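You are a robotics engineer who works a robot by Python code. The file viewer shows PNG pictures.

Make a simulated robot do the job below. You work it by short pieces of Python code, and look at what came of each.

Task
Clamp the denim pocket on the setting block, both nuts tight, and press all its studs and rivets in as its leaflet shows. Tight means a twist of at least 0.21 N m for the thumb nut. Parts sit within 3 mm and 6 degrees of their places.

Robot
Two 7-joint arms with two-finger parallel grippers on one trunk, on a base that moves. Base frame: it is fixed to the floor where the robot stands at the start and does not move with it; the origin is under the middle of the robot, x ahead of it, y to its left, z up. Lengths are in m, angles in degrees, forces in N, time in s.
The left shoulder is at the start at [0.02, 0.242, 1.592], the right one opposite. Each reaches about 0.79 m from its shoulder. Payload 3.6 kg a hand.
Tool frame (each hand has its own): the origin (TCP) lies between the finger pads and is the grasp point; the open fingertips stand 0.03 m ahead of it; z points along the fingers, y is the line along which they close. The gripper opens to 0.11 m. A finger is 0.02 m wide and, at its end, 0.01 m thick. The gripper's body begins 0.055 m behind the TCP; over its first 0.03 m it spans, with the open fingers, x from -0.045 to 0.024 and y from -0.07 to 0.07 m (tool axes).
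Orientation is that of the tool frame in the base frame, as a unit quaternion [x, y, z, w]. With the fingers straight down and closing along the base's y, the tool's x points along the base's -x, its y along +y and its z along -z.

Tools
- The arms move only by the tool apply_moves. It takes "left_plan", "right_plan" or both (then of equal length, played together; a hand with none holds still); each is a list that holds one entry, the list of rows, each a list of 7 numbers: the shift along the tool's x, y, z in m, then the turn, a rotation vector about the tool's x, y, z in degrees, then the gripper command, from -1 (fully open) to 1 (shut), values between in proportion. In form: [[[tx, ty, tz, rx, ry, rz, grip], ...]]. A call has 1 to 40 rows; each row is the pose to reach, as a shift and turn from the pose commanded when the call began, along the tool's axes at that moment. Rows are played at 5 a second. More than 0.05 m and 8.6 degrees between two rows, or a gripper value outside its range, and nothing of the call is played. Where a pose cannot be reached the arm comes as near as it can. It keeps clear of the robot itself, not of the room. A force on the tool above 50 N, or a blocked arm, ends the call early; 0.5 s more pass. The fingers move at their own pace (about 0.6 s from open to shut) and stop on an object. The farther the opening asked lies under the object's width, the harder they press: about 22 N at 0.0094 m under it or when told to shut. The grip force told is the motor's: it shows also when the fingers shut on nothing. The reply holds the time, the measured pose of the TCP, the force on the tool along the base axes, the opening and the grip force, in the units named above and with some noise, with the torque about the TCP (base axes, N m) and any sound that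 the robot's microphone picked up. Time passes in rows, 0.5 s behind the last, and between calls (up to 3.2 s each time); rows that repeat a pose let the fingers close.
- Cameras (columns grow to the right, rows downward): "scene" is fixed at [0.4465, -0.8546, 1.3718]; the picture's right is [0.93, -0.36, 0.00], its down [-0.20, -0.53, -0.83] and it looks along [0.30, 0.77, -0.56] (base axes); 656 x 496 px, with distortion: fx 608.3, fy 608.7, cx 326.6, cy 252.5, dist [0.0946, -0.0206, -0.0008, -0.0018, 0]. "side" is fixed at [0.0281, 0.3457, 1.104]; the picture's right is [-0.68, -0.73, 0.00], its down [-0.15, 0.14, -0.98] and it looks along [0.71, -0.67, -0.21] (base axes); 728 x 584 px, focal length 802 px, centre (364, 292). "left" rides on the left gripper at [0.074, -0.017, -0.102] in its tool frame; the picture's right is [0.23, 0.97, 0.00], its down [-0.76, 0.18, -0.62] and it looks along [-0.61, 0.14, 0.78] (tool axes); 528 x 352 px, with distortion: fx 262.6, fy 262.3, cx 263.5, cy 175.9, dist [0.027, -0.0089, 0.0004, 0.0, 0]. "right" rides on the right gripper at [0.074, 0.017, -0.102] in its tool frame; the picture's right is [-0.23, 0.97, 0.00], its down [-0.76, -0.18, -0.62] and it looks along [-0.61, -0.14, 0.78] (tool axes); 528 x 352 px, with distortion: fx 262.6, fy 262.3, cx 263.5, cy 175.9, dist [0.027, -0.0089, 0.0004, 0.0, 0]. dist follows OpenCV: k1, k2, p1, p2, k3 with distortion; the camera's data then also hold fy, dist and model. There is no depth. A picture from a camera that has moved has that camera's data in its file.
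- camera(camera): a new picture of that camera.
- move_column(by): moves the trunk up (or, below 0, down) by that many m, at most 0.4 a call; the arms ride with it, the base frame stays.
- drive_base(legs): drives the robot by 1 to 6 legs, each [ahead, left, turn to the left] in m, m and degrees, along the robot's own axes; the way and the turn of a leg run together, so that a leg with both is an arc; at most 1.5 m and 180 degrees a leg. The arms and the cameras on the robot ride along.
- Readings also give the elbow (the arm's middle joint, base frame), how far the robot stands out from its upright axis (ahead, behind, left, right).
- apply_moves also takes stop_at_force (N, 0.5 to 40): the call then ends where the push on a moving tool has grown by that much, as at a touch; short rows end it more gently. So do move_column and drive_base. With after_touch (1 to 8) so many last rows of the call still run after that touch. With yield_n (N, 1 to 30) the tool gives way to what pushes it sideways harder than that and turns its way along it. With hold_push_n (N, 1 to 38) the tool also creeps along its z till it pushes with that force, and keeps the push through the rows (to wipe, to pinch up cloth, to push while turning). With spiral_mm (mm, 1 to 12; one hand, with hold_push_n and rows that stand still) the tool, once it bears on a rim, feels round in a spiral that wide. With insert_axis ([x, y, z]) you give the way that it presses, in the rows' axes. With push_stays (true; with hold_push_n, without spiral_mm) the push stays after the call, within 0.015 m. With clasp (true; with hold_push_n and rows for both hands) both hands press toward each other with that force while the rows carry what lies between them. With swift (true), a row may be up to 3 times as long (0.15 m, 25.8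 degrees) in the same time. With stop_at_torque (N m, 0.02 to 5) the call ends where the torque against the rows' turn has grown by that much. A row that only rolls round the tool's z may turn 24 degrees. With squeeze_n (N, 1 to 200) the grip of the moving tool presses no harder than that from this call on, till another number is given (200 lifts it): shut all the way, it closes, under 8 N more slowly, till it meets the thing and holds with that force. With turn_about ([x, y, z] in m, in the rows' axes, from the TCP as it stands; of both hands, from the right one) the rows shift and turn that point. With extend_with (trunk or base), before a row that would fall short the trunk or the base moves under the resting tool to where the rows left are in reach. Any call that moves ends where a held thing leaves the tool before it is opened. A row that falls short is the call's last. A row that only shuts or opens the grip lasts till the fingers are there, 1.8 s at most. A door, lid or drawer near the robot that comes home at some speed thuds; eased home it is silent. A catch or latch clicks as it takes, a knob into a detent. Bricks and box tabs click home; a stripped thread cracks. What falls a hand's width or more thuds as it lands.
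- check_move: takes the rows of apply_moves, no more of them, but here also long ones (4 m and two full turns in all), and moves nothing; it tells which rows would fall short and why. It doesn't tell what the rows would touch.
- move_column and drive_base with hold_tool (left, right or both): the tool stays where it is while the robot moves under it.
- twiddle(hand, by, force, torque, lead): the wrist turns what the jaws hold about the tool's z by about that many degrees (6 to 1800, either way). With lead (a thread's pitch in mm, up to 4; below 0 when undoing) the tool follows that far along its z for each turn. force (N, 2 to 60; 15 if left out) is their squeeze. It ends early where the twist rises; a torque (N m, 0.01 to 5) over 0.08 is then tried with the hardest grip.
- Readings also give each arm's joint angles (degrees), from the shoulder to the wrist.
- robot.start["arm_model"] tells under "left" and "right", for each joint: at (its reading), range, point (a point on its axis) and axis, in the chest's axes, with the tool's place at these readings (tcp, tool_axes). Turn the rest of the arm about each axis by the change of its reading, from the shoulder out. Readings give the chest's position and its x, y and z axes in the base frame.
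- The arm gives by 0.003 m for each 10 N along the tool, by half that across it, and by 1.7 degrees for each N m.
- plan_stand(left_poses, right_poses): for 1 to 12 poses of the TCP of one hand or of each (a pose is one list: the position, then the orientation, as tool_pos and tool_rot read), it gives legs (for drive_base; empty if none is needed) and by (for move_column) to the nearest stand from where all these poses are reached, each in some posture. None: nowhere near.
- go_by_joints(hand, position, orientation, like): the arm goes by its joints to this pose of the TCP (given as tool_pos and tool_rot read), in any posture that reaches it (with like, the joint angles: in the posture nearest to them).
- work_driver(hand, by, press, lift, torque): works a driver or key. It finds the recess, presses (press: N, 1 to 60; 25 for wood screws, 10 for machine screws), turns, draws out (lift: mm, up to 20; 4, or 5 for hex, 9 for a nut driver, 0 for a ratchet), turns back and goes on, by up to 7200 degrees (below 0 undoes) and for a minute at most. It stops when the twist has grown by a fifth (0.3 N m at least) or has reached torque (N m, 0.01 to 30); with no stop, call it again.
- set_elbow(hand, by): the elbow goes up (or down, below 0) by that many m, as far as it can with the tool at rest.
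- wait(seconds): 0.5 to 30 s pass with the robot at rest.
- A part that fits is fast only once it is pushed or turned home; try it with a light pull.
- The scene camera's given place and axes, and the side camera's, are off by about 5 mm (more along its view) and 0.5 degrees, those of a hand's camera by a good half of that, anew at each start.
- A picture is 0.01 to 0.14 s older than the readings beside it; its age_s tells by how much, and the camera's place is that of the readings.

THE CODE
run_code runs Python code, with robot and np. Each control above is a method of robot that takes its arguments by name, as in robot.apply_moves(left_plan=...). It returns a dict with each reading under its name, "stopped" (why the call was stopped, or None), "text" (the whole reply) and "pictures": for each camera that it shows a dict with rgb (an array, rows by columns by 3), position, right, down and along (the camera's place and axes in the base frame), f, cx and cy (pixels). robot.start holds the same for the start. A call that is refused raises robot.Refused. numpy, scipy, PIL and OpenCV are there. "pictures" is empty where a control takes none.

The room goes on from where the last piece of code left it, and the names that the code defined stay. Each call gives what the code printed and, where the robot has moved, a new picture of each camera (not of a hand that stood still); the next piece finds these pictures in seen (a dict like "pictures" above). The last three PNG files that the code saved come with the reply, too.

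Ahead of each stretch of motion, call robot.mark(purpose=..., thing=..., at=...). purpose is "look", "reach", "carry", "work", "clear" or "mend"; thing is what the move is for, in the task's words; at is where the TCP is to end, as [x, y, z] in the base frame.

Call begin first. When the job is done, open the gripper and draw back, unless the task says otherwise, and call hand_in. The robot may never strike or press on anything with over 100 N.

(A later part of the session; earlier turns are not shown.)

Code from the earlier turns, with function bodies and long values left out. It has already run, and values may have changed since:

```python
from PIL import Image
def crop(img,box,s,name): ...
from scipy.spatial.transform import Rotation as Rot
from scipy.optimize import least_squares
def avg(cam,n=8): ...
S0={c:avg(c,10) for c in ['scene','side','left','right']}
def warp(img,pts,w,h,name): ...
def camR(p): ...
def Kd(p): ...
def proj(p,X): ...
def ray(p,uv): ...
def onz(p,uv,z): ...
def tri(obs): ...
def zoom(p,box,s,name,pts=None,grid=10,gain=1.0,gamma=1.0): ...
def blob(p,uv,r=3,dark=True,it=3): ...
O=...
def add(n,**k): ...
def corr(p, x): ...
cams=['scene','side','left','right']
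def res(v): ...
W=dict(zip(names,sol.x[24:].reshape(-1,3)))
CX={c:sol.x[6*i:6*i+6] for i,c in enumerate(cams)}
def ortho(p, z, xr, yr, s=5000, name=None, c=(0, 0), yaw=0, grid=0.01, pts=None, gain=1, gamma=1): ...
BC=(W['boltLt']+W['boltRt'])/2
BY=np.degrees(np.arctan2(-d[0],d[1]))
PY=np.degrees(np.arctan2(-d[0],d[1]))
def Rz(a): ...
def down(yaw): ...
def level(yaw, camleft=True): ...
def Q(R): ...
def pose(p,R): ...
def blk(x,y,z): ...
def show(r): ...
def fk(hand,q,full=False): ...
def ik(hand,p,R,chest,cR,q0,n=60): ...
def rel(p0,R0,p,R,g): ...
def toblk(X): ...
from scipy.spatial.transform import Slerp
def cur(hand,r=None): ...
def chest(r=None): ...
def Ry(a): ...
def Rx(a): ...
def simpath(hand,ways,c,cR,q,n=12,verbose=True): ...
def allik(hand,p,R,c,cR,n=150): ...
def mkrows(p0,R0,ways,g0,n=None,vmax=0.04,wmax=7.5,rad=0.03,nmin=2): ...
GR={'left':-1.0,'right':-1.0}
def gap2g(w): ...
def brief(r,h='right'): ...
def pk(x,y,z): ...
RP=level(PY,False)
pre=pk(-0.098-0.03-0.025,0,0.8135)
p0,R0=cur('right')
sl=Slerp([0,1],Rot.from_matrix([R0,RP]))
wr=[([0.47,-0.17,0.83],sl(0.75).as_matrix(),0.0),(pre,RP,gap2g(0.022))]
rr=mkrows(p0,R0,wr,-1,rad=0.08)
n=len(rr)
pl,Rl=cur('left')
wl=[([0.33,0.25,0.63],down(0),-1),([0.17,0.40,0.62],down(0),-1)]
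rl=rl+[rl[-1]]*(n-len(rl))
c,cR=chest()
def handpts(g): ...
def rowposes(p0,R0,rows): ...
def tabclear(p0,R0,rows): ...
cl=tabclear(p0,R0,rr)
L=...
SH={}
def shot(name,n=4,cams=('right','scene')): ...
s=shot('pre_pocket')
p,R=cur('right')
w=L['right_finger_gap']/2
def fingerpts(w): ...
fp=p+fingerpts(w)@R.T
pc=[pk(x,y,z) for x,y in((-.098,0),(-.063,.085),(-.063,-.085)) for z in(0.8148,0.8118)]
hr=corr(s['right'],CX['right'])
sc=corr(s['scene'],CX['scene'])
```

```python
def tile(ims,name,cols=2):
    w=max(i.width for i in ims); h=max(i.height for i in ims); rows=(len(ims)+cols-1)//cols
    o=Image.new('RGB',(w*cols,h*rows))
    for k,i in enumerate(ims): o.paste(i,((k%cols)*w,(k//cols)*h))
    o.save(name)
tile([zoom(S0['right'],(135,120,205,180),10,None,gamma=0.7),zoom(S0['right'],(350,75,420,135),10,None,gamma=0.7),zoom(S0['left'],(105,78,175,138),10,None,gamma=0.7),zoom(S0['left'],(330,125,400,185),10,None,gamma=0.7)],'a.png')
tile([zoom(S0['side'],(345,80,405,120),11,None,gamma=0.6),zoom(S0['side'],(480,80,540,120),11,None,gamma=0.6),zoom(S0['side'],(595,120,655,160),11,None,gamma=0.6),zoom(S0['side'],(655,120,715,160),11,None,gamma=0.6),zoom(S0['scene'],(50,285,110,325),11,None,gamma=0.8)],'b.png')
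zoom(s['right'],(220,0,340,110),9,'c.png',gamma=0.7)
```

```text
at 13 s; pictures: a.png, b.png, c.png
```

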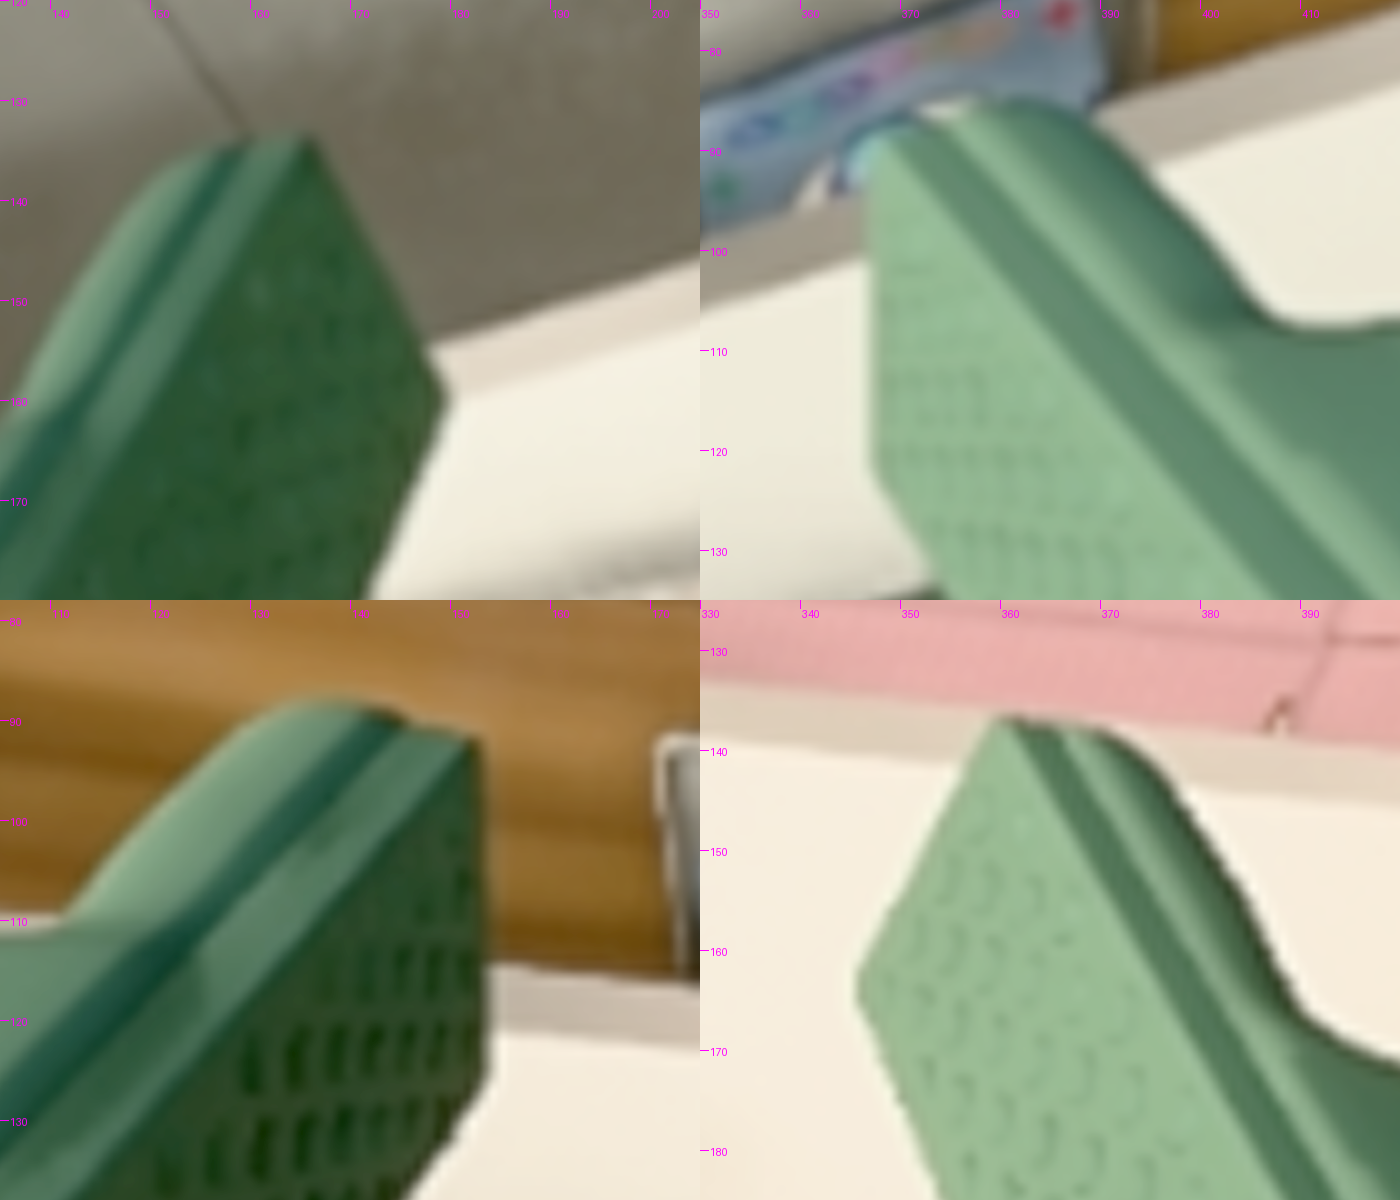

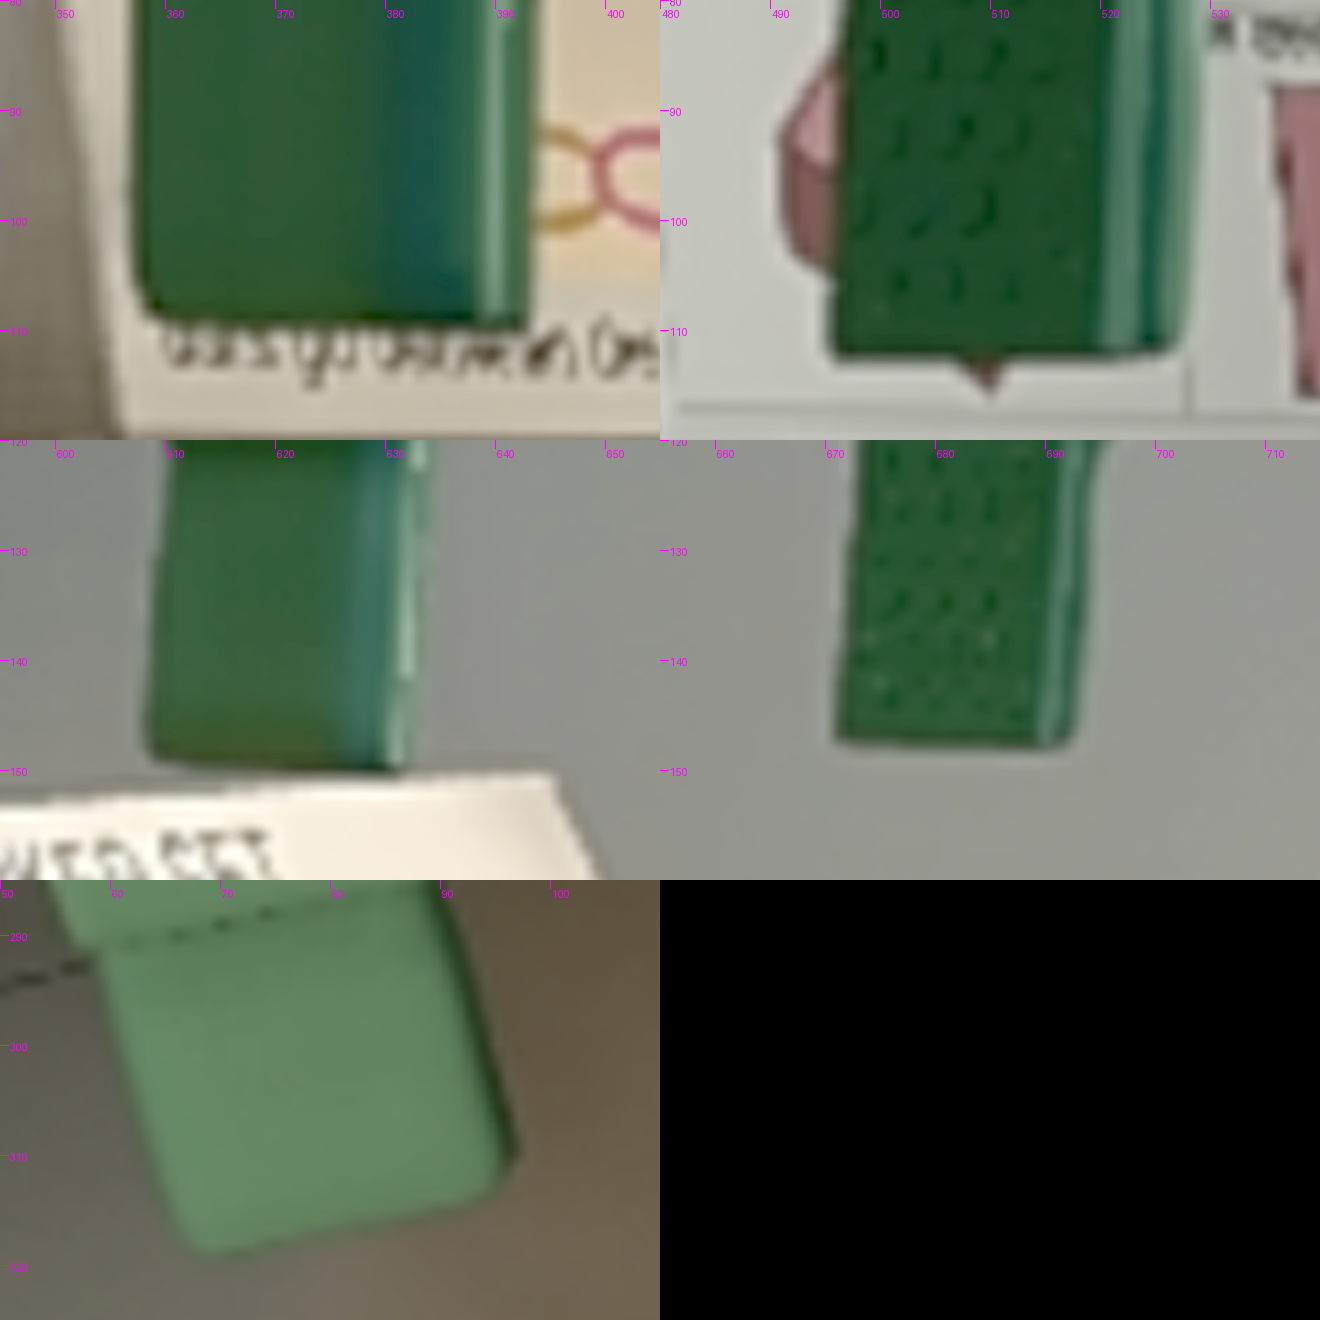

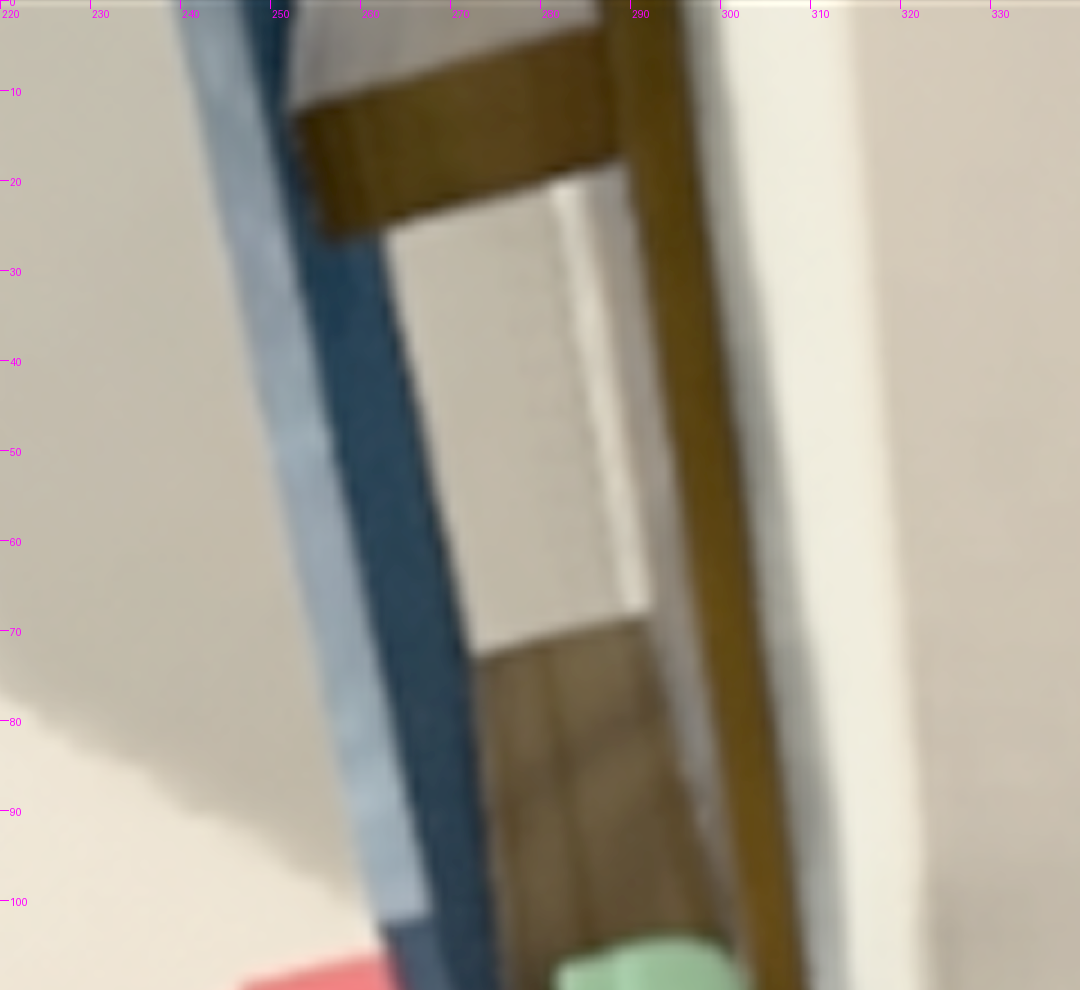

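```python
# nominal mounts
def unit(v): v=np.array(v,float); return v/np.linalg.norm(v)
MR={'right':camR(dict(right=[-0.2273,0.9738,0],down=[-0.7615,-0.1777,-0.6233],along=[-0.6070,-0.1417,0.7820])),
    'left':camR(dict(right=[0.2273,0.9738,0],down=[-0.7615,0.1777,-0.6233],along=[-0.6070,0.1417,0.7820]))}
MP={'right':np.array([0.0735,0.0172,-0.102]),'left':np.array([0.0735,-0.0172,-0.102])}
def toolfromcam(p,h='right'):
    R=camR(p).T@MR[h]; return np.array(p['position'])-R@MP[h],R
SH['start']=dict(S0); SH['start']['L']={k:v for k,v in robot.start.items() if k!='pictures'}
for nm in SH:
    for h in('left','right'):
        if h in SH[nm]:
            pt,Rt=cur(h,SH[nm]['L']); print(nm,h,Rt.T@(SH[nm][h]['position']-pt),np.degrees(Rot.from_matrix(Rt.T@toolfromcam(SH[nm][h],h)[1]).as_rotvec()).round(2))
OBS=[]  # (shot,cam,name,uv,sigma)
for c in O:
    for k,uv in O[c].items(): OBS.append(('start',c,k,np.array(uv),0.25 if k in('C','PU','PD','PL','PR','UL','UR','DL','DR','RL','RR') else 0.5))
def ob(sh,c,sig=0.5,**k):
    for n,uv in k.items(): OBS.append((sh,c,n,np.array(uv,float),sig))
FOBS=[] # (shot,cam,hand,sx,sy,uv)
def fob(sh,c,h,lst):
    for sx,sy,uv in lst: FOBS.append((sh,c,h,sx,sy,np.array(uv,float)))
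fob('start','right','right',[(1,-1,(166.2,133)),(-1,-1,(180,160)),(1,1,(366.6,88.8)),(-1,1,(367,122))])
fob('start','left','left',[(1,-1,(153,91.7)),(-1,-1,(154,125.3)),(1,1,(359.2,136.4)),(-1,1,(345.3,163.7))])
fob('start','side','left',[(1,1,(393,109.9)),(-1,-1,(495.2,112.5)),(1,-1,(519.3,112.6))])
fob('start','side','right',[(1,1,(631.6,150.3)),(-1,-1,(670.7,147.5)),(1,-1,(689.2,148.1))])
fob('start','scene','right',[(-1,-1,(97.2,309.8))])
fob('pre_pocket','right','right',[(1,-1,(239.9,117.7)),(-1,-1,(248.7,146.8)),(1,1,(281.8,107))])
fob('pre_pocket','scene','right',[(1,-1,(178.4,247.6)),(-1,1,(176.2,254.3)),(1,1,(180.4,260.3))])
ob('pre_pocket','right',tip=(262,102.5),cBL=(283,169.9))
PLANES=[(['C','PU','PD','PL','PR','UL','UR','DL','DR','RL','RR','KU','KD','KL','KR','tip','cBL','cBR'],0.0002),(['bNLb','bNRb','tNLb','tNRb','board'],0.0007),(['boltLt','boltRt'],0.0003),(['pinLn','pinLf','pinRn','pinRf'],0.0004),(['A0','A1','A2','B0','B1','B2'],0.0003),(['K1','K2','K3','K4'],0.0003),(['nutA','nutB'],0.0003)]
FG=np.array([0.01,0.03,0.0])
def BA(verbose=True):
    global CX,W,FG,PN
    names=sorted({o[2] for o in OBS}); ix={n:i for i,n in enumerate(names)}
    hs=sorted({(o[0],o[1]) for o in OBS if o[1] in('left','right')}|{(f[0],f[2]) for f in FOBS if f[1] in('scene','side')}); hx={k:i for i,k in enumerate(hs)}
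    for n in names:
        if n not in W: W[n]=tri([(corr(SH[o[0]][o[1]],CX[o[1]]),o[3]) for o in OBS if o[2]==n])[0]
    grp={}
    for o in OBS: grp.setdefault((o[0],o[1]),[]).append(o)
    grp={k:(np.array([ix[o[2]] for o in v]),np.array([o[3] for o in v]),np.array([o[4] for o in v])[:,None],[o[2] for o in v]) for k,v in grp.items()}
    nP=len(names); oP=27+6*len(hs)
    def res(v,det=False):
        r=[]; cx={c:v[6*i:6*i+6] for i,c in enumerate(cams)}; fg=v[24:27]; pn=v[27:oP].reshape(-1,6); X=v[oP:].reshape(-1,3); D=[]
        def base(sh,c):
            p=SH[sh][c]
            return corr(p,pn[hx[(sh,c)]]) if (sh,c) in hx else p
        for (sh,c),(ii,uv,sg,nn) in grp.items():
            e=proj(corr(base(sh,c),cx[c]),X[ii])-uv; r.append((e/sg).ravel())
            if det: D+=[(sh,c,n,x) for n,x in zip(nn,e)]
        for sh,c,h,sx,sy,uv in FOBS:
            pt,Rt=toolfromcam(base(sh,h),h); w=SH[sh]['L'][h+'_finger_gap']/2+fg[2]
            e=proj(corr(base(sh,c),cx[c]),pt+Rt@np.array([sx*fg[0],sy*w,fg[1]]))[0]-uv; r.append(e/0.5)
            if det: D.append((sh,c,(h,sx,sy),e))
        for i,c in enumerate(cams):
            f=1 if i<2 else 0.55; r.append(cx[c]/np.array([.004*f,.004*f,.006*f]+[np.radians(.4*f)]*3))
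        r.append((fg-[0.01,0.03,0])/[0.0005,0.0005,0.0003]); r.append((pn/np.array([.0003]*3+[np.radians(.06)]*3)).ravel())
        for ns,sg in PLANES:
            z=X[[ix[n] for n in ns if n in ix],2]; r.append((z-z.mean())/sg)
        return D if det else np.concatenate(r)
    v0=np.r_[np.concatenate([CX[c] for c in cams]),FG,np.zeros(6*len(hs)),np.array([W[n] for n in names]).ravel()]
    sol=least_squares(res,v0,loss='soft_l1',x_scale=0.001,max_nfev=25); v=sol.x
    CX={c:v[6*i:6*i+6] for i,c in enumerate(cams)}; FG=v[24:27]; PN=dict(zip(hs,v[27:oP].reshape(-1,6))); W.update(zip(names,v[oP:].reshape(-1,3)))
    cov=np.linalg.inv(sol.jac.T@sol.jac); sd=np.sqrt(np.diag(cov))
    if verbose:
        for i,c in enumerate(cams): print(c,(CX[c][:3]*1000).round(1),np.degrees(CX[c][3:]).round(2),'sd',(sd[6*i:6*i+3]*1000).round(1),np.degrees(sd[6*i+3:6*i+6]).round(2))
        print('finger',FG*1000,'cost',sol.cost,len(sol.fun))
        for d in res(v,True):
            if np.abs(d[3]).max()>0.8: print('  big',d[:3],d[3].round(1))
    global SD; SD=dict(zip(names,sd[oP:].reshape(-1,3)))
BA()
for k in['C','tip','cBL','cBR','boltLt','boltRt','boltLb','bNLb','bNRb','A1','B1','nutA','K1']: print(k,W[k].round(4),(SD[k]*1000).round(1))
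```

```text
pre_pocket right [ 0.07297042  0.01735086 -0.10197689] [ 0.02 -0.03  0.03]
start left [ 0.07309785 -0.0174     -0.1011464 ] [0.04 0.11 0.01]
start right [ 0.07340525  0.0177     -0.10255339] [-0.01 -0.06 -0.06]
scene [ -3.2 -10.9   5.4] [ 0.26 -0.5   0.13] sd [1.8 1.4 2.9] [0.09 0.09 0.1 ]
side [4.7 1.5 2.5] [-0.12  0.25  0.41] sd [1.  1.  1.2] [0.08 0.09 0.07]
left [2.1 1.  4.4] [ 0.27 -0.28 -0.03] sd [0.4 0.5 0.7] [0.13 0.13 0.1 ]
right [0.5 3.2 1.5] [ 0.32  0.44 -0.06] sd [0.5 0.6 0.8] [0.16 0.17 0.12]
finger [ 9.58651037 29.80802593  0.77301225] cost 37.776590585688744 384
C [0.6531 0.0262 0.8143] [0.8 0.7 0.5]
tip [0.5561 0.0099 0.8141] [0.7 0.6 0.5]
cBL [0.5757 0.0989 0.8142] [0.7 0.8 0.5]
cBR [ 0.6034 -0.068   0.8144] [0.9 0.8 0.5]
boltLt [ 0.6896 -0.1019  0.8391] [1.1 0.9 0.7]
boltRt [ 0.7122 -0.2966  0.8392] [1.2 1.1 0.7]
boltLb [ 0.69   -0.1026  0.8138] [1.1 0.9 0.8]
bNLb [ 0.609  -0.0891  0.7809] [0.9 0.8 0.7]
bNRb [ 0.6362 -0.3285  0.7815] [1.1 1.  0.8]
A1 [ 0.8452 -0.0283  0.8023] [1.4 1.1 0.7]
B1 [ 0.8604 -0.1601  0.8023] [1.5 1.1 0.8]
nutA [ 0.8769 -0.2504  0.8016] [1.6 1.2 0.9]
K1 [ 0.6378 -0.3757  0.8158] [1.1 1.1 0.7]
at 13 s; pictures: none, as the robot has not moved
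```

```python
def frames():
    global BC,BY,PY
    BC=(W['boltLt']+W['boltRt']+W['pinLn']+W['pinLf']+W['pinRn']+W['pinRf'])/6
    d=W['boltLt']-W['boltRt']+W['pinLn']-W['pinRn']+W['pinLf']-W['pinRf']; BY=np.degrees(np.arctan2(-d[0],d[1]))
    d=W['RL']-W['RR']+W['KL']-W['KR']+W['cBL']-W['cBR']; PY=np.degrees(np.arctan2(-d[0],d[1])); print(BC,BY,PY)
frames()
LOG=[]
def act(rows,show=True,**k):
    global L
    r=robot.apply_moves(right_plan=[rows],**k); L=r; GR['right']=rows[-1][6]; LOG.append({a:b for a,b in r.items() if a!='pictures'})
    if show: brief(r)
    return r
def est():
    # tool pose: mean of reading and of the hand camera's data
    p,R=cur('right'); pc=robot.camera(camera='right')['pictures']['right']; p2,R2=toolfromcam(pc)
    return (p+p2)/2,R2
def go(ways,hold=0,show=True,vmax=0.04,wmax=7.5,rad=0.03,n=None,tail=None,**k):
    p0,R0=est(); rows=mkrows(p0,R0,ways,GR['right'],n=n,vmax=vmax,wmax=wmax,rad=rad)
    rows+= [rows[-1]]*hold
    if tail is not None: rows+=[rows[-1][:6]+[g] for g in tail]
    return act(rows,show,**k)
print(est(),cur('right')[0])
RP=level(PY,False); tgt=pk(-0.104,0,0.8123)
robot.mark(purpose='reach',thing='denim pocket',at=tgt.tolist())
r=go([(tgt,RP,gap2g(0.022))],vmax=0.015,tail=[1.0])
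print(est())
```

```text
[ 0.7010314  -0.19928322  0.83122377] 6.61532565794388 9.528821872786596
(array([0.49693698, 0.0016848 , 0.81265768]), array([[ 1.72896275e-01, -1.04688458e-03,  9.84939481e-01],
       [-9.84933664e-01,  3.41381275e-03,  1.72898882e-01],
       [-3.54340413e-03, -9.99993625e-01, -4.40876353e-04]])) [0.497  0.0014 0.8127]
t 14.7 stop None | pos [0.5501 0.0078 0.8125] F [-0.2, -0.3, -0.1] T [0.03, -0.01, -0.04] gap 0.0031 gf 22.0 q [76.0, 13.2, -112.3, 99.2, -0.2, -107.5, 54.9]
   > right joints allow a turn about the tool's z of: [190.0, -270.0]
(array([0.55007768, 0.00895035, 0.81269472]), array([[ 0.16547191, -0.0013818 ,  0.98621354],
       [-0.98621277, -0.00210727,  0.16546883],
       [ 0.00184957, -0.99999683, -0.00171144]]))
at 15 s; pictures: scene, right, side
```

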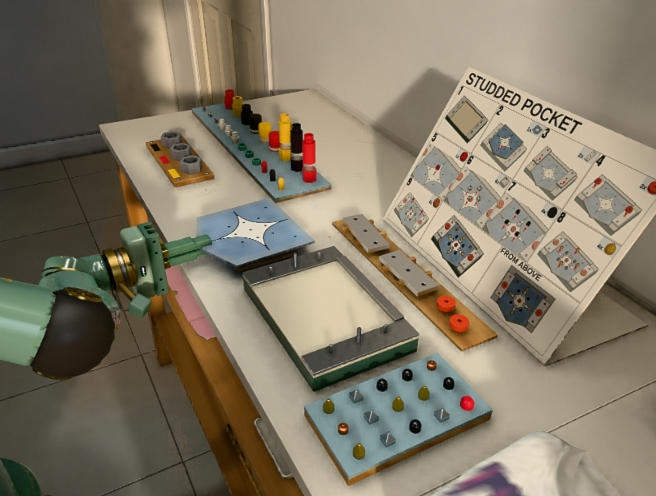

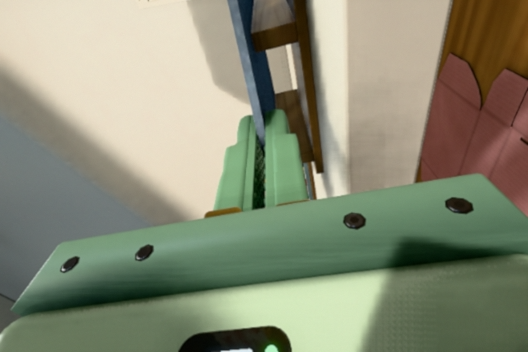

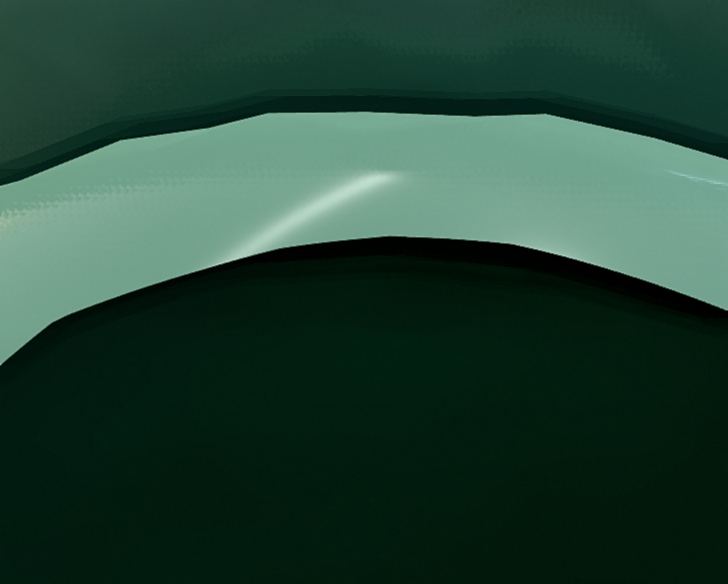

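```python
print(r['pictures'].keys())
for nm,pc in [('reply',r['pictures'].get('right')),('seen',seen['right']),('cam',robot.camera(camera='right')['pictures']['right'])]:
    if pc: print(nm,toolfromcam(pc)[0].round(5),pc['age_s'])
c,cR=chest(); P,Rt=fk('right',L['right_joint angles']); print('fk',c+cR@P, 'read',cur('right')[0],'tgt',tgt)
s=shot('grip_pocket')
sc=corr(s['scene'],CX['scene'])
for k in('C','RL','RR','DL','DR'): print(k,np.round(blob(s['scene'],O['scene'][k],2.3),2),np.round(O['scene'][k],2))
hr=corr(s['right'],CX['right'])
zoom(hr,(210,0,350,190),6,'a.png',gamma=0.7,pts=proj(hr,[W['tip'],W['cBL']]))
```

```text
dict_keys([])
seen [0.55006 0.0101  0.81289] 0.035
cam [0.55006 0.0101  0.81289] 0.035
fk [0.54937674 0.01005039 0.81262607] read [0.5501 0.0078 0.8125] tgt [0.55049184 0.0089958  0.8123    ]
C [250.11 229.24] [250.26 229.43]
RL [265.12 207.01] [265.2  207.02]
RR [294.68 235.93] [294.73 235.99]
DL [228.59 226.22] [228.43 226.32]
DR [242.   241.64] [242.05 241.78]
at 15 s; pictures: a.png
```

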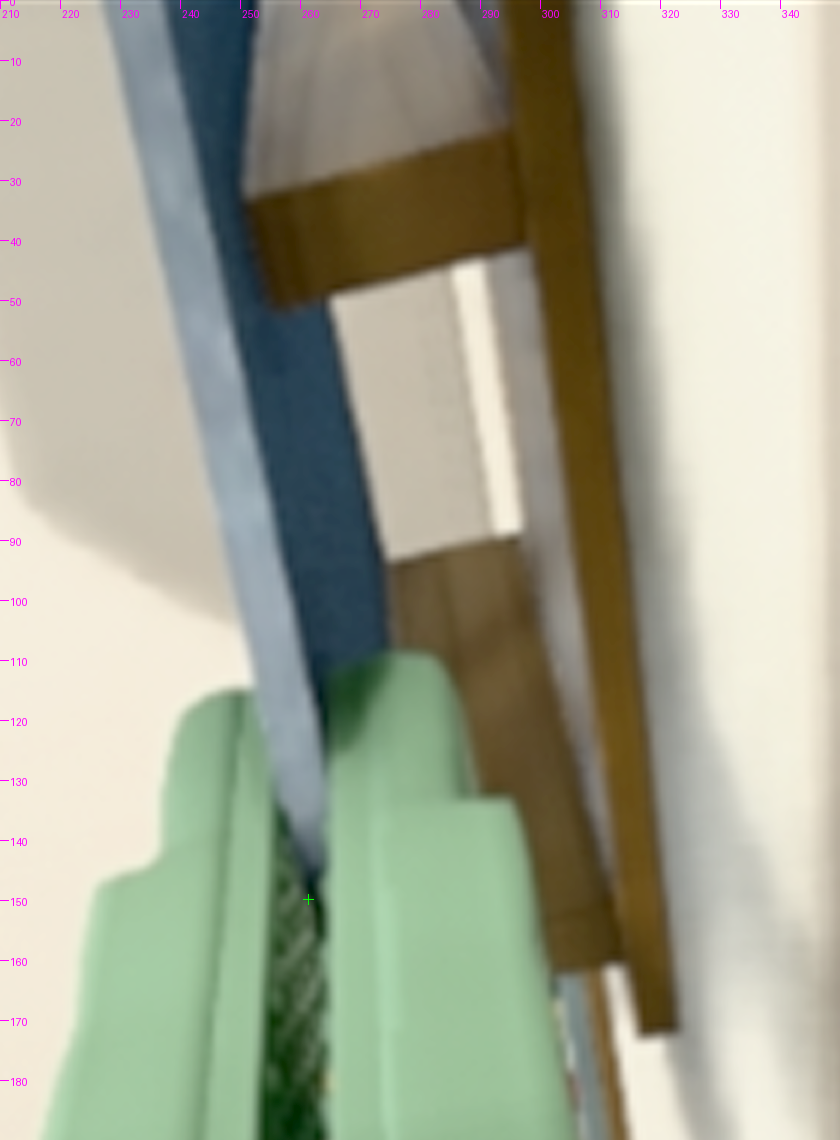

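```python
PAIR=[]
def est():
    pc=robot.camera(camera='right')['pictures']['right']; return toolfromcam(pc)
_act=act
def act(rows,show=True,**k):
    r=_act(rows,False,**k); p,R=est(); PAIR.append((R.T@(cur('right')[0]-p),np.degrees(Rot.from_matrix(R.T@cur('right')[1]).as_rotvec())))
    LOG[-1]['est']=(p,R)
    if show: brief(r); print('   est',p.round(4),'blk',(toblk(p)*1000).round(1),'ypr vs down',np.degrees(Rot.from_matrix(R@down(BY).T).as_rotvec()).round(2))
    return r
pg,Rg=est()
PKL={k:Rz(-PY)@(W[k]-W['C']) for k in['C','PU','PD','PL','PR','UL','UR','DL','DR','RL','RR','KU','KD','KL','KR','tip','cBL','cBR','cTR']}
print({k:(v*1000).round(1).tolist() for k,v in PKL.items()})
Cin=Rg.T@(W['C']-pg); Rin=Rg.T@Rz(PY)
tgt=pg+[0,-0.005,0.045]
robot.mark(purpose='carry',thing='denim pocket',at=tgt.tolist())
r=go([(pg+[0,0,0.02],Rg,1),(tgt,Rg,1)],vmax=0.015)
```

```text
{'C': [0.0, 0.0, 0.0], 'PU': [28.2, 0.0, -0.0], 'PD': [-28.1, -0.2, -0.0], 'PL': [-0.2, 27.9, 0.0], 'PR': [-0.0, -27.7, 0.0], 'UL': [27.9, 27.9, 0.0], 'UR': [28.1, -28.0, -0.0], 'DL': [-28.2, 28.2, -0.0], 'DR': [-28.1, -28.1, 0.0], 'RL': [56.1, 55.9, -0.0], 'RR': [56.4, -56.0, -0.1], 'KU': [56.3, 0.3, 0.0], 'KD': [-56.4, -0.3, -0.0], 'KL': [0.1, 56.4, -0.0], 'KR': [0.1, -56.5, -0.0], 'tip': [-98.3, -0.1, -0.2], 'cBL': [-64.3, 84.5, -0.1], 'cBR': [-64.5, -84.7, 0.1], 'cTR': [78.3, -84.7, 0.1]}
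t 16.2 stop None | pos [0.5505 0.0034 0.858 ] F [-0.4, 0.0, -0.8] T [-0.02, 0.03, 0.03] gap 0.0031 gf 21.9 q [79.6, 16.0, -108.8, 107.2, 4.2, -109.4, 50.5]
   > right joints allow a turn about the tool's z of: [200.0, -270.0]
   est [0.55   0.0044 0.8576] blk [-126.6  219.8  857.6] ypr vs down [-59.2  -78.35  71.77]
at 16 s; pictures: scene, right, side
```

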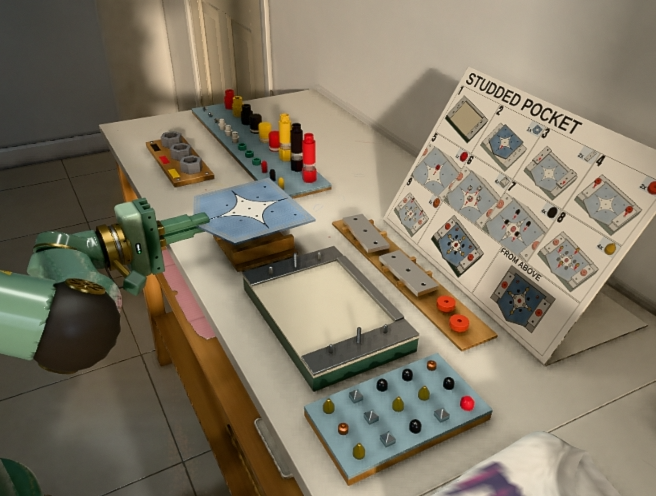

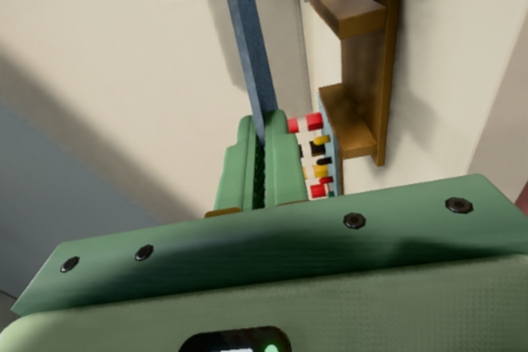

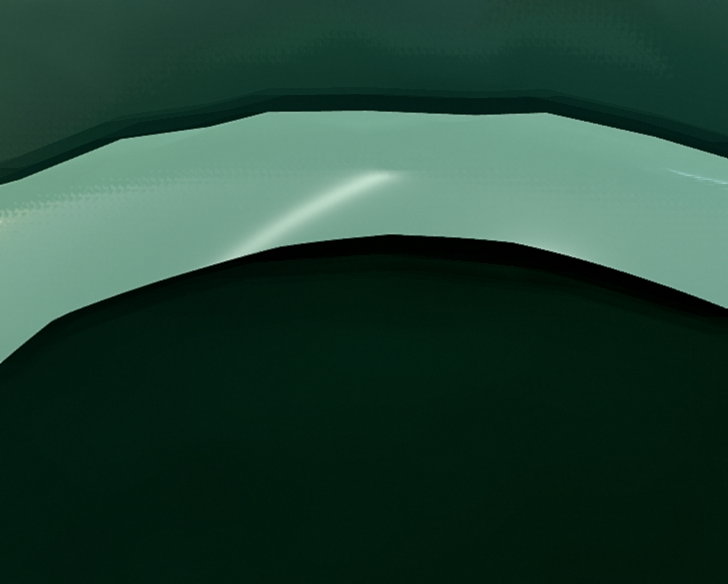

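```python
G28=0.028
MK=dict(C=(0,0),PU=(1,0),PD=(-1,0),PL=(0,1),PR=(0,-1),UL=(1,1),UR=(1,-1),DL=(-1,1),DR=(-1,-1),RL=(2,2),RR=(2,-2),KU=(2,0),KD=(-2,0),KL=(0,2),KR=(0,-2))
FREE=['C','PU','PD','PL','PR','UL','UR','DL','DR','RL','RR']
def pocketfit(s,keys=FREE):
    sc=corr(s['scene'],CX['scene']); p,R=toolfromcam(s['right']); C=p+R@Cin; Rp=R@Rin
    Xs=np.array([C+Rp@np.r_[np.array(MK[k])*0.02805,0] for k in keys]); uv0=proj(sc,Xs)
    uv=np.array([blob(s['scene'],u,2.5) for u in uv0]); return Xs,uv0,uv,sc,C,Rp
s=shot('lift_pocket')
Xs,uv0,uv,sc,C,Rp=pocketfit(s); print((uv-uv0).round(2))
a=SH['grip_pocket']['right']; b=s['right']
tile([zoom(a,(215,0,295,120),7,None,gamma=0.7),zoom(b,(215,0,295,120),7,None,gamma=0.7)],'a.png')
C0={c:corr(S0[c],CX[c]) for c in cams}
for z in (0.8105,):
    tile([ortho(C0['scene'],z,(0.04,0.09),(0.06,0.13),9000,None,BC,BY),ortho(C0['scene'],0.8138,(0.04,0.09),(-0.13,-0.06),9000,None,BC,BY),ortho(C0['side'],0.8138,(-0.1,-0.05),(0.06,0.13),9000,None,BC,BY),ortho(C0['side'],z,(0.04,0.09),(-0.13,-0.06),9000,None,BC,BY),ortho(C0['scene'],z,(-0.1,-0.05),(0.06,0.13),9000,None,BC,BY),ortho(C0['side'],z,(-0.1,-0.05),(-0.13,-0.06),9000,None,BC,BY)],'b.png')
```

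```text
[[-0.45 -0.77]
 [-0.27 -0.64]
 [ 0.21  1.59]
 [-0.43 -0.79]
 [-0.32 -0.89]
 [-0.11 -0.75]
 [-0.36 -0.93]
 [-0.44 -0.9 ]
 [-0.62 -0.78]
 [-0.36 -0.59]
 [-0.35 -1.02]]
at 16 s; pictures: a.png, b.png
```

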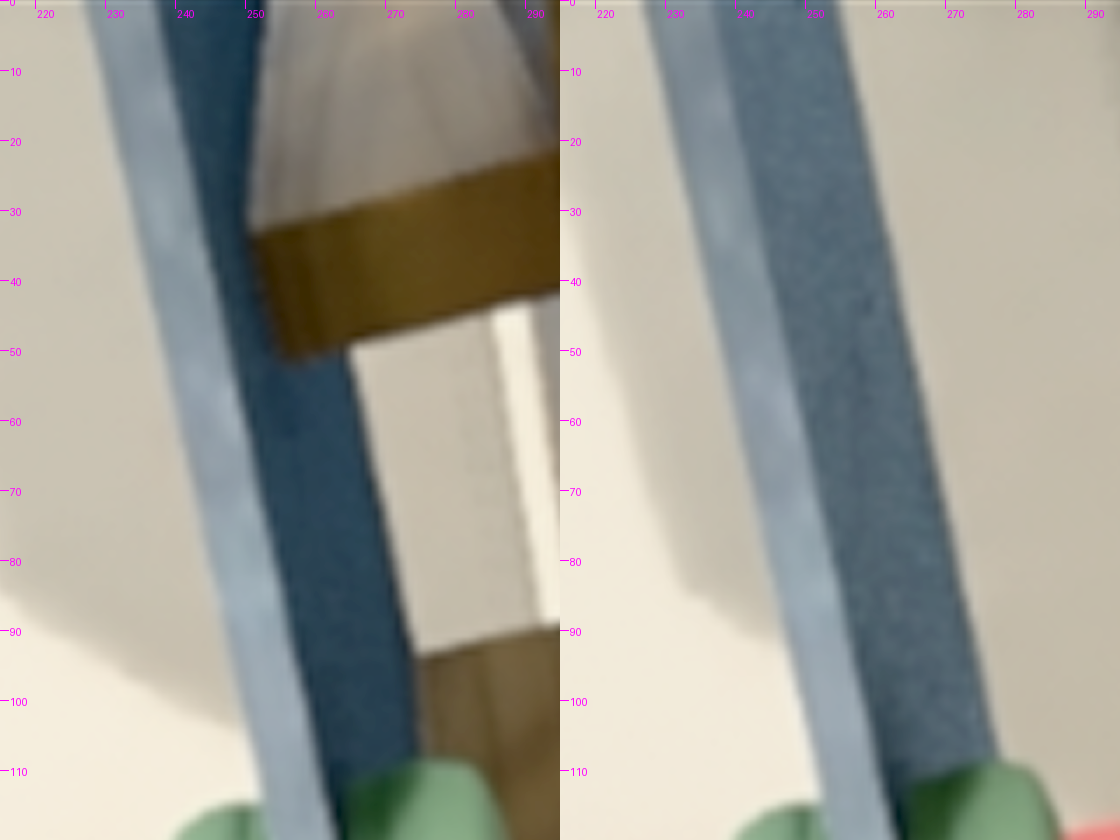

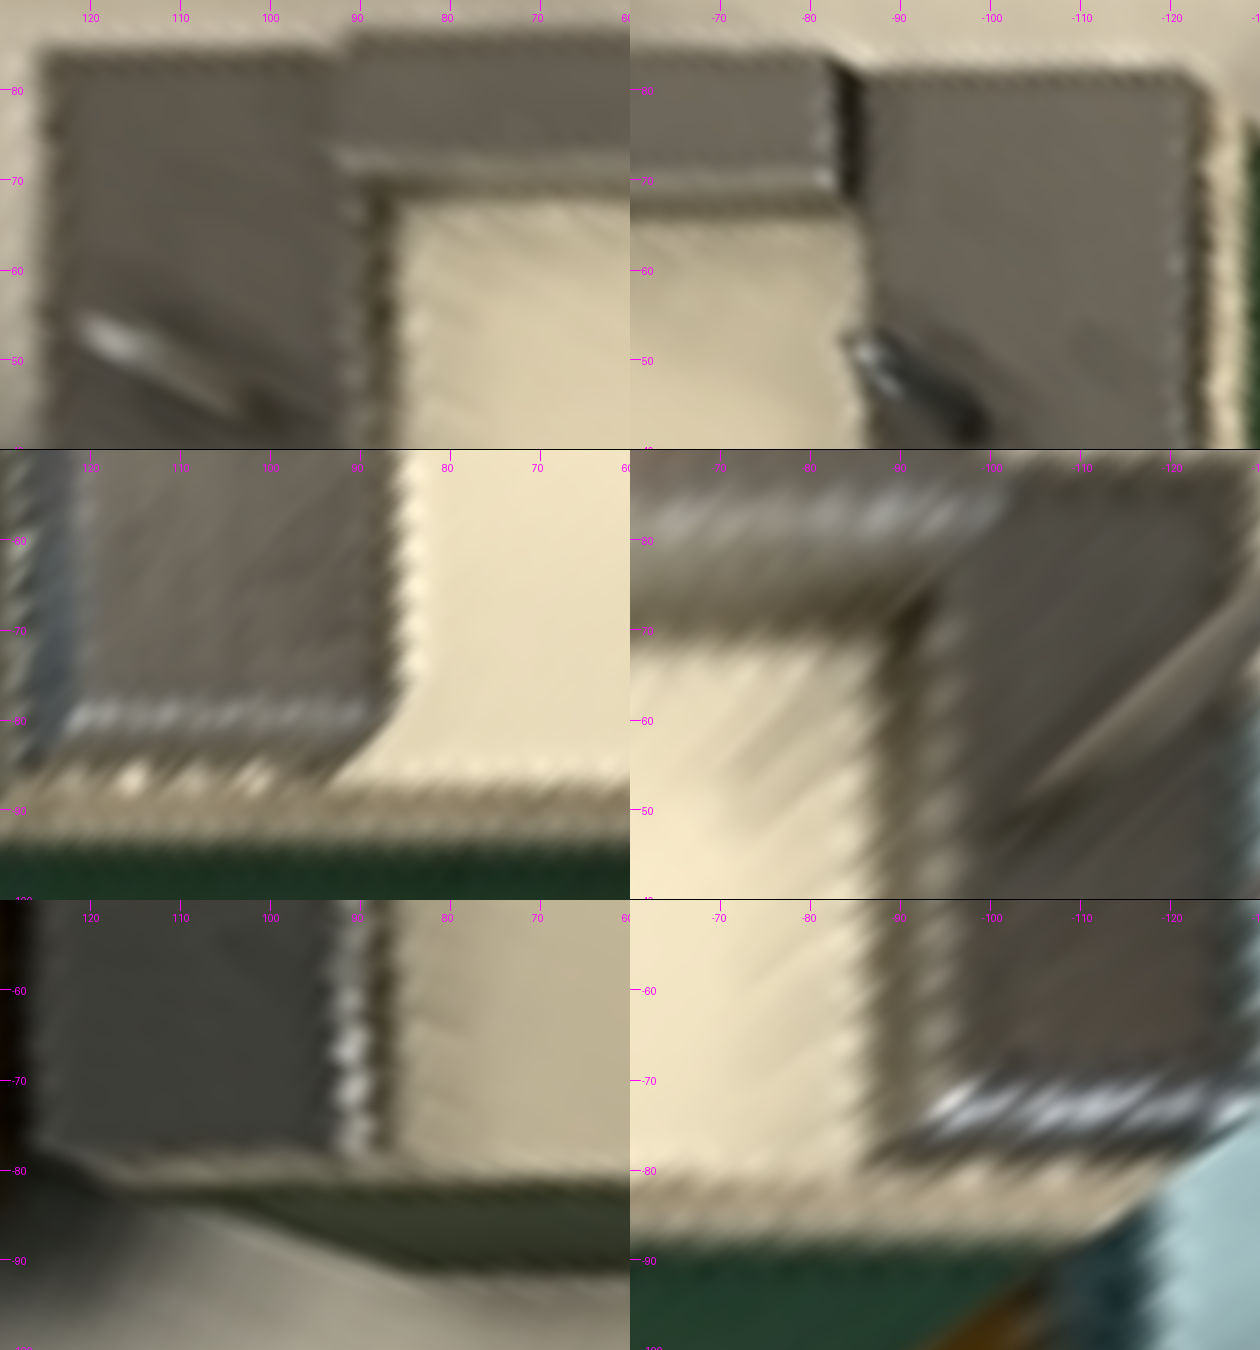

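```python
for i in range(3):
    r=robot.wait(seconds=0.5); L=r; p,R=est(); c,cR=chest(); P,Rt=fk('right',L['right_joint angles'])
    sc_=avg('scene',3); u=np.array([blob(sc_,x,2.5) for x in uv]); 
    print('read',cur('right')[0],'cam',p.round(4),'fk',(c+cR@P).round(4),'chest',c,r['right_contact_force'],r['right_ft_torque'],np.median(u-uv,0).round(2), np.degrees(Rot.from_matrix(R@Rg.T).as_rotvec()).round(2), np.degrees(Rot.from_matrix(cur('right')[1]@Rg.T).as_rotvec()).round(2))
print(r['text'])
```

```text
read [0.5504 0.0035 0.8577] cam [0.55   0.0045 0.8573] fk [0.5492 0.0053 0.8577] chest [8.8000e-02 9.0000e-04 1.0914e+00] [-0.3, 0.3, -0.9] [0.0, 0.04, -0.01] [-0.01  0.06] [-0.2   0.2  -0.02] [-0.02  0.25 -0.01]
read [0.5504 0.0036 0.8577] cam [0.5498 0.0045 0.8573] fk [0.5492 0.0053 0.8577] chest [8.8000e-02 9.0000e-04 1.0914e+00] [0.9, 0.2, -1.1] [-0.01, 0.08, 0.01] [-0.05  0.08] [-0.2   0.21 -0.01] [-0.02  0.25 -0.01]
read [0.5504 0.0036 0.8577] cam [0.5498 0.0045 0.8573] fk [0.5492 0.0053 0.8577] chest [8.8000e-02 9.0000e-04 1.0914e+00] [0.1, -0.3, -0.5] [-0.02, 0.07, -0.03] [-0.04  0.08] [-0.2   0.21 -0.01] [-0.02  0.25 -0.01]
clock: 17.7
left_tool_pos: [0.1699, 0.4007, 0.6203]
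left_tool_rot: [0.0, 1.0, 0.0, 0.001]
left_contact_force: [0.1, -0.7, -0.1]
left_mean force: [-0.05, 0.5, 0.08]
left_ft_torque: [0.0, -0.01, 0.0]
left_finger_gap: 0.1103
left_finger_force: 0.1
left_joint angles: [-49.0, 49.9, 10.2, 126.1, 54.6, -71.5, 44.1]
left_elbow: [-0.0558, 0.4839, 0.9723]
right_tool_pos: [0.5504, 0.0036, 0.8577]
right_tool_rot: [0.542, -0.458, 0.456, -0.538]
right_contact_force: [0.1, -0.3, -0.5]
right_mean force: [-0.21, 0.1, -0.28]
right_ft_torque: [-0.02, 0.07, -0.03]
right_finger_gap: 0.0031
right_finger_force: 21.7
right_joint angles: [79.5, 16.0, -108.8, 107.1, 4.1, -109.4, 50.5]
right_elbow: [0.3824, -0.2998, 0.9496]
trunk travel left (down, up): [-0.205, 0.558]
robot x, y, heading: [-0.0007, 0.0048, 0.2]
stands out: [0.582, 0.295, 0.56, 0.362]
chest position: [0.088, 0.0009, 1.0914]
chest axes: [[0.9693, 0.0, -0.2458], [0.0, 1.0, -0.0002], [0.2458, 0.0002, 0.9693]]
at 18 s; pictures: scene, side
```

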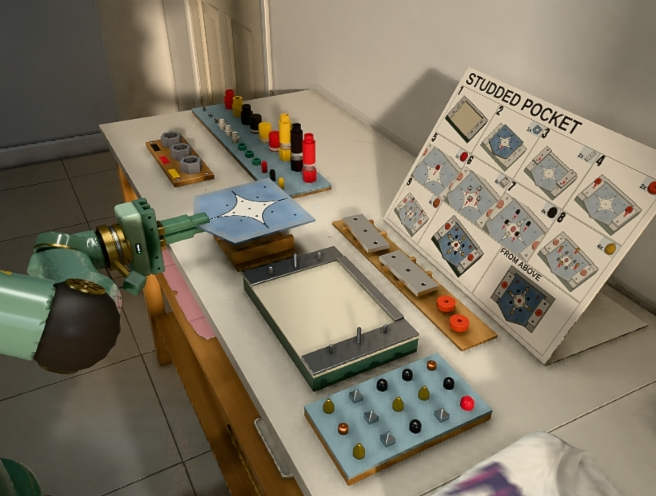

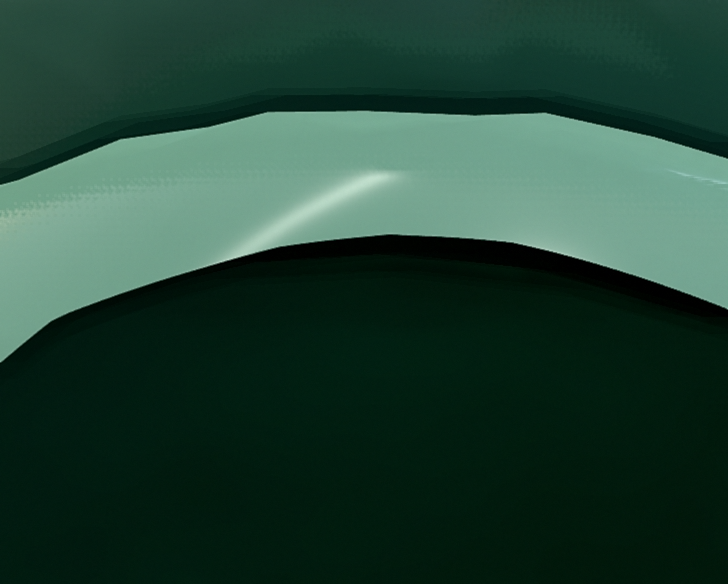

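```python
def skew(v): return np.array([[0,-v[2],v[1]],[v[2],0,-v[0]],[-v[1],v[0],0]])
class Trk:
    def __init__(s,p,R): s.p=np.array(p,float); s.R=R.copy(); s.reset()
    def reset(s,sp=0.02,sr=3): s.P=np.diag([sp**2]*3+[np.radians(sr)**2]*3)
    def step(s,row):
        d=s.R@np.array(row[:3]); s.p=s.p+d; s.R=s.R@Rot.from_rotvec(np.radians(row[3:6])).as_matrix()
        F=np.eye(6); F[:3,3:]=-skew(d); q=0.00005+0.0006*np.linalg.norm(d)
        s.P=F@s.P@F.T+np.diag([q**2]*3+[np.radians(0.01+0.05*np.linalg.norm(d))**2]*3)
    def upd(s,p,R,sp=0.00045,sr=0.09):
        y=np.r_[p-s.p,Rot.from_matrix(R@s.R.T).as_rotvec()]; K=s.P@np.linalg.inv(s.P+np.diag([sp**2]*3+[np.radians(sr)**2]*3))
        x=K@y; s.p=s.p+x[:3]; s.R=Rot.from_rotvec(x[3:]).as_matrix()@s.R; s.P=(np.eye(6)-K)@s.P
        return np.r_[y[:3]*1000,np.degrees(y[3:])]
def camtool(): return toolfromcam(robot.camera(camera='right')['pictures']['right'])
def both(sh): return [cur('right',SH[sh]['L']),toolfromcam(SH[sh]['right'])]
T=Trk(*both('pre_pocket')[0])
for m in both('pre_pocket'): T.upd(*m)
pe=(both('pre_pocket')[0][0]+both('pre_pocket')[1][0])/2
T.step(rel(pe,both('pre_pocket')[1][1],pk(-0.104,0,0.8123),RP,1))
for m in both('grip_pocket'): print(T.upd(*m).round(2))
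pg2,Rg2=T.p.copy(),T.R.copy()
T.step(rel(pg,Rg,pg+[0,-0.005,0.045],Rg,1))
for m in(cur('right'),camtool()): print(T.upd(*m).round(2))
Cin=Rg2.T@(W['C']-pg2); Rin=Rg2.T@Rz(PY); print(pg2,T.p,Cin)
def est(): return T.p.copy(),T.R.copy()
def after(r,row=None,show=True,brk=False):
    global L
    L=r; LOG.append({a:b for a,b in r.items() if a!='pictures'})
    if row is not None: T.step(row)
    if r['stopped'] or brk or row is None: T.reset()
    F=np.array(r.get('right_mean force',r['right_contact_force'])); ms=[cur('right'),camtool()]
    Ft=T.R.T@F; give=T.R@(Ft*np.array([0.00015,0.00015,0.0003])) if np.linalg.norm(F)>2.5 else np.zeros(3)
    loaded=np.linalg.norm(F)>2.5
    ys=[T.upd(m[0]-give,m[1],sp=0.001 if loaded else 0.00045,sr=0.3 if loaded else 0.09) for m in ms]
    LOG[-1]['est']=est(); LOG[-1]['ms']=ms; LOG[-1]['ys']=ys
    if show:
        brief(r); m=(ms[0][0]+ms[1][0])/2
        print('   est blk',(toblk(T.p)*1000).round(1),'meas blk',(toblk(m)*1000).round(1),'rot vs down',np.degrees(Rot.from_matrix(T.R@down(BY).T).as_rotvec()).round(2),'innov',ys[0][:3].round(1),ys[1][:3].round(1))
    return r
def act(rows,show=True,**k):
    r=robot.apply_moves(right_plan=[rows],**k); GR['right']=rows[-1][6]
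    return after(r,rows[-1],show,brk=any(x in k for x in('hold_push_n','yield_n')))
def brief(r,h='right'):
    p,R=cur(h,r); print('t',r['clock'],'stop',r['stopped'],'| pos',p.round(4),'F',r[h+'_contact_force'],r.get(h+'_mean force',''),'T',r[h+'_ft_torque'],'gap',r[h+'_finger_gap'],'gf',r[h+'_finger_force'],'q',r[h+'_joint angles'])
    known=('clock','left_','right_','trunk travel','robot x','stands out','chest ','left joints','right joints')
    for ln in r['text'].split('\n'):
        if not ln.startswith(known): print('   >',ln)
def shot(name,n=4,cams=('right','scene')):
    d={c:avg(c,n) for c in cams}; d['L']={k:v for k,v in L.items() if k!='pictures'}; d['T']=est()
    if 'right' in d:
        p=d['right']; p['raw']={k:p[k] for k in('position','right','down','along')}
        if np.linalg.norm(L['right_contact_force'])<2.5:
            p['position']=T.p+T.R@MP['right']; p['right'],p['down'],p['along']=MR['right']@T.R.T
    SH[name]=d; return d
def toolfor(Cw,yaw):
    R=Rz(yaw)@Rin.T; return Cw-R@Cin,R
ph,Rh=toolfor(blk(-0.016,0,0.8145+0.007),BY)
ways=[(ph+[0,0,0.038],Rh,1),(ph,Rh,1)]
rows=mkrows(*est(),ways,1,vmax=0.03,rad=0.012); print(robot.check_move(right_plan=[rows])['text'],tabclear(*est(),rows))
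robot.mark(purpose='carry',thing='denim pocket',at=ph.tolist())
r=act(rows)
```

```text
[-0.39 -1.18  0.21 -0.17  0.15 -0.05]
[-0.3   1.55  0.56 -0.05  0.02  0.04]
[ 0.14 -0.33  0.23 -0.06  0.27  0.01]
[-0.49  0.68 -0.24 -0.22  0.17  0.01]
[0.55027943 0.00896076 0.81247302] [0.5502485  0.00400823 0.85745299] [-4.30251641e-05 -1.95192639e-03  1.04212884e-01]
every row is in reach [0.034 0.034 0.033 0.032 0.032 0.031 0.03  0.03  0.028 0.028 0.026]
t 20.4 stop None | pos [ 0.581  -0.2126  0.8189] F [0.9, -0.7, -1.1]  T [-0.01, 0.05, 0.0] gap 0.0031 gf 22.7 q [87.4, 46.0, -124.0, 110.6, -16.3, -90.9, 64.4]
   est blk [-1.206e+02  3.000e-01  8.195e+02] meas blk [-1.210e+02  7.000e-01  8.194e+02] rot vs down [-60.88 -76.67  69.31] innov [-0.6  0.5 -0.8] [-0.8  0.5  0.4]
at 20 s; pictures: scene, right, side
```

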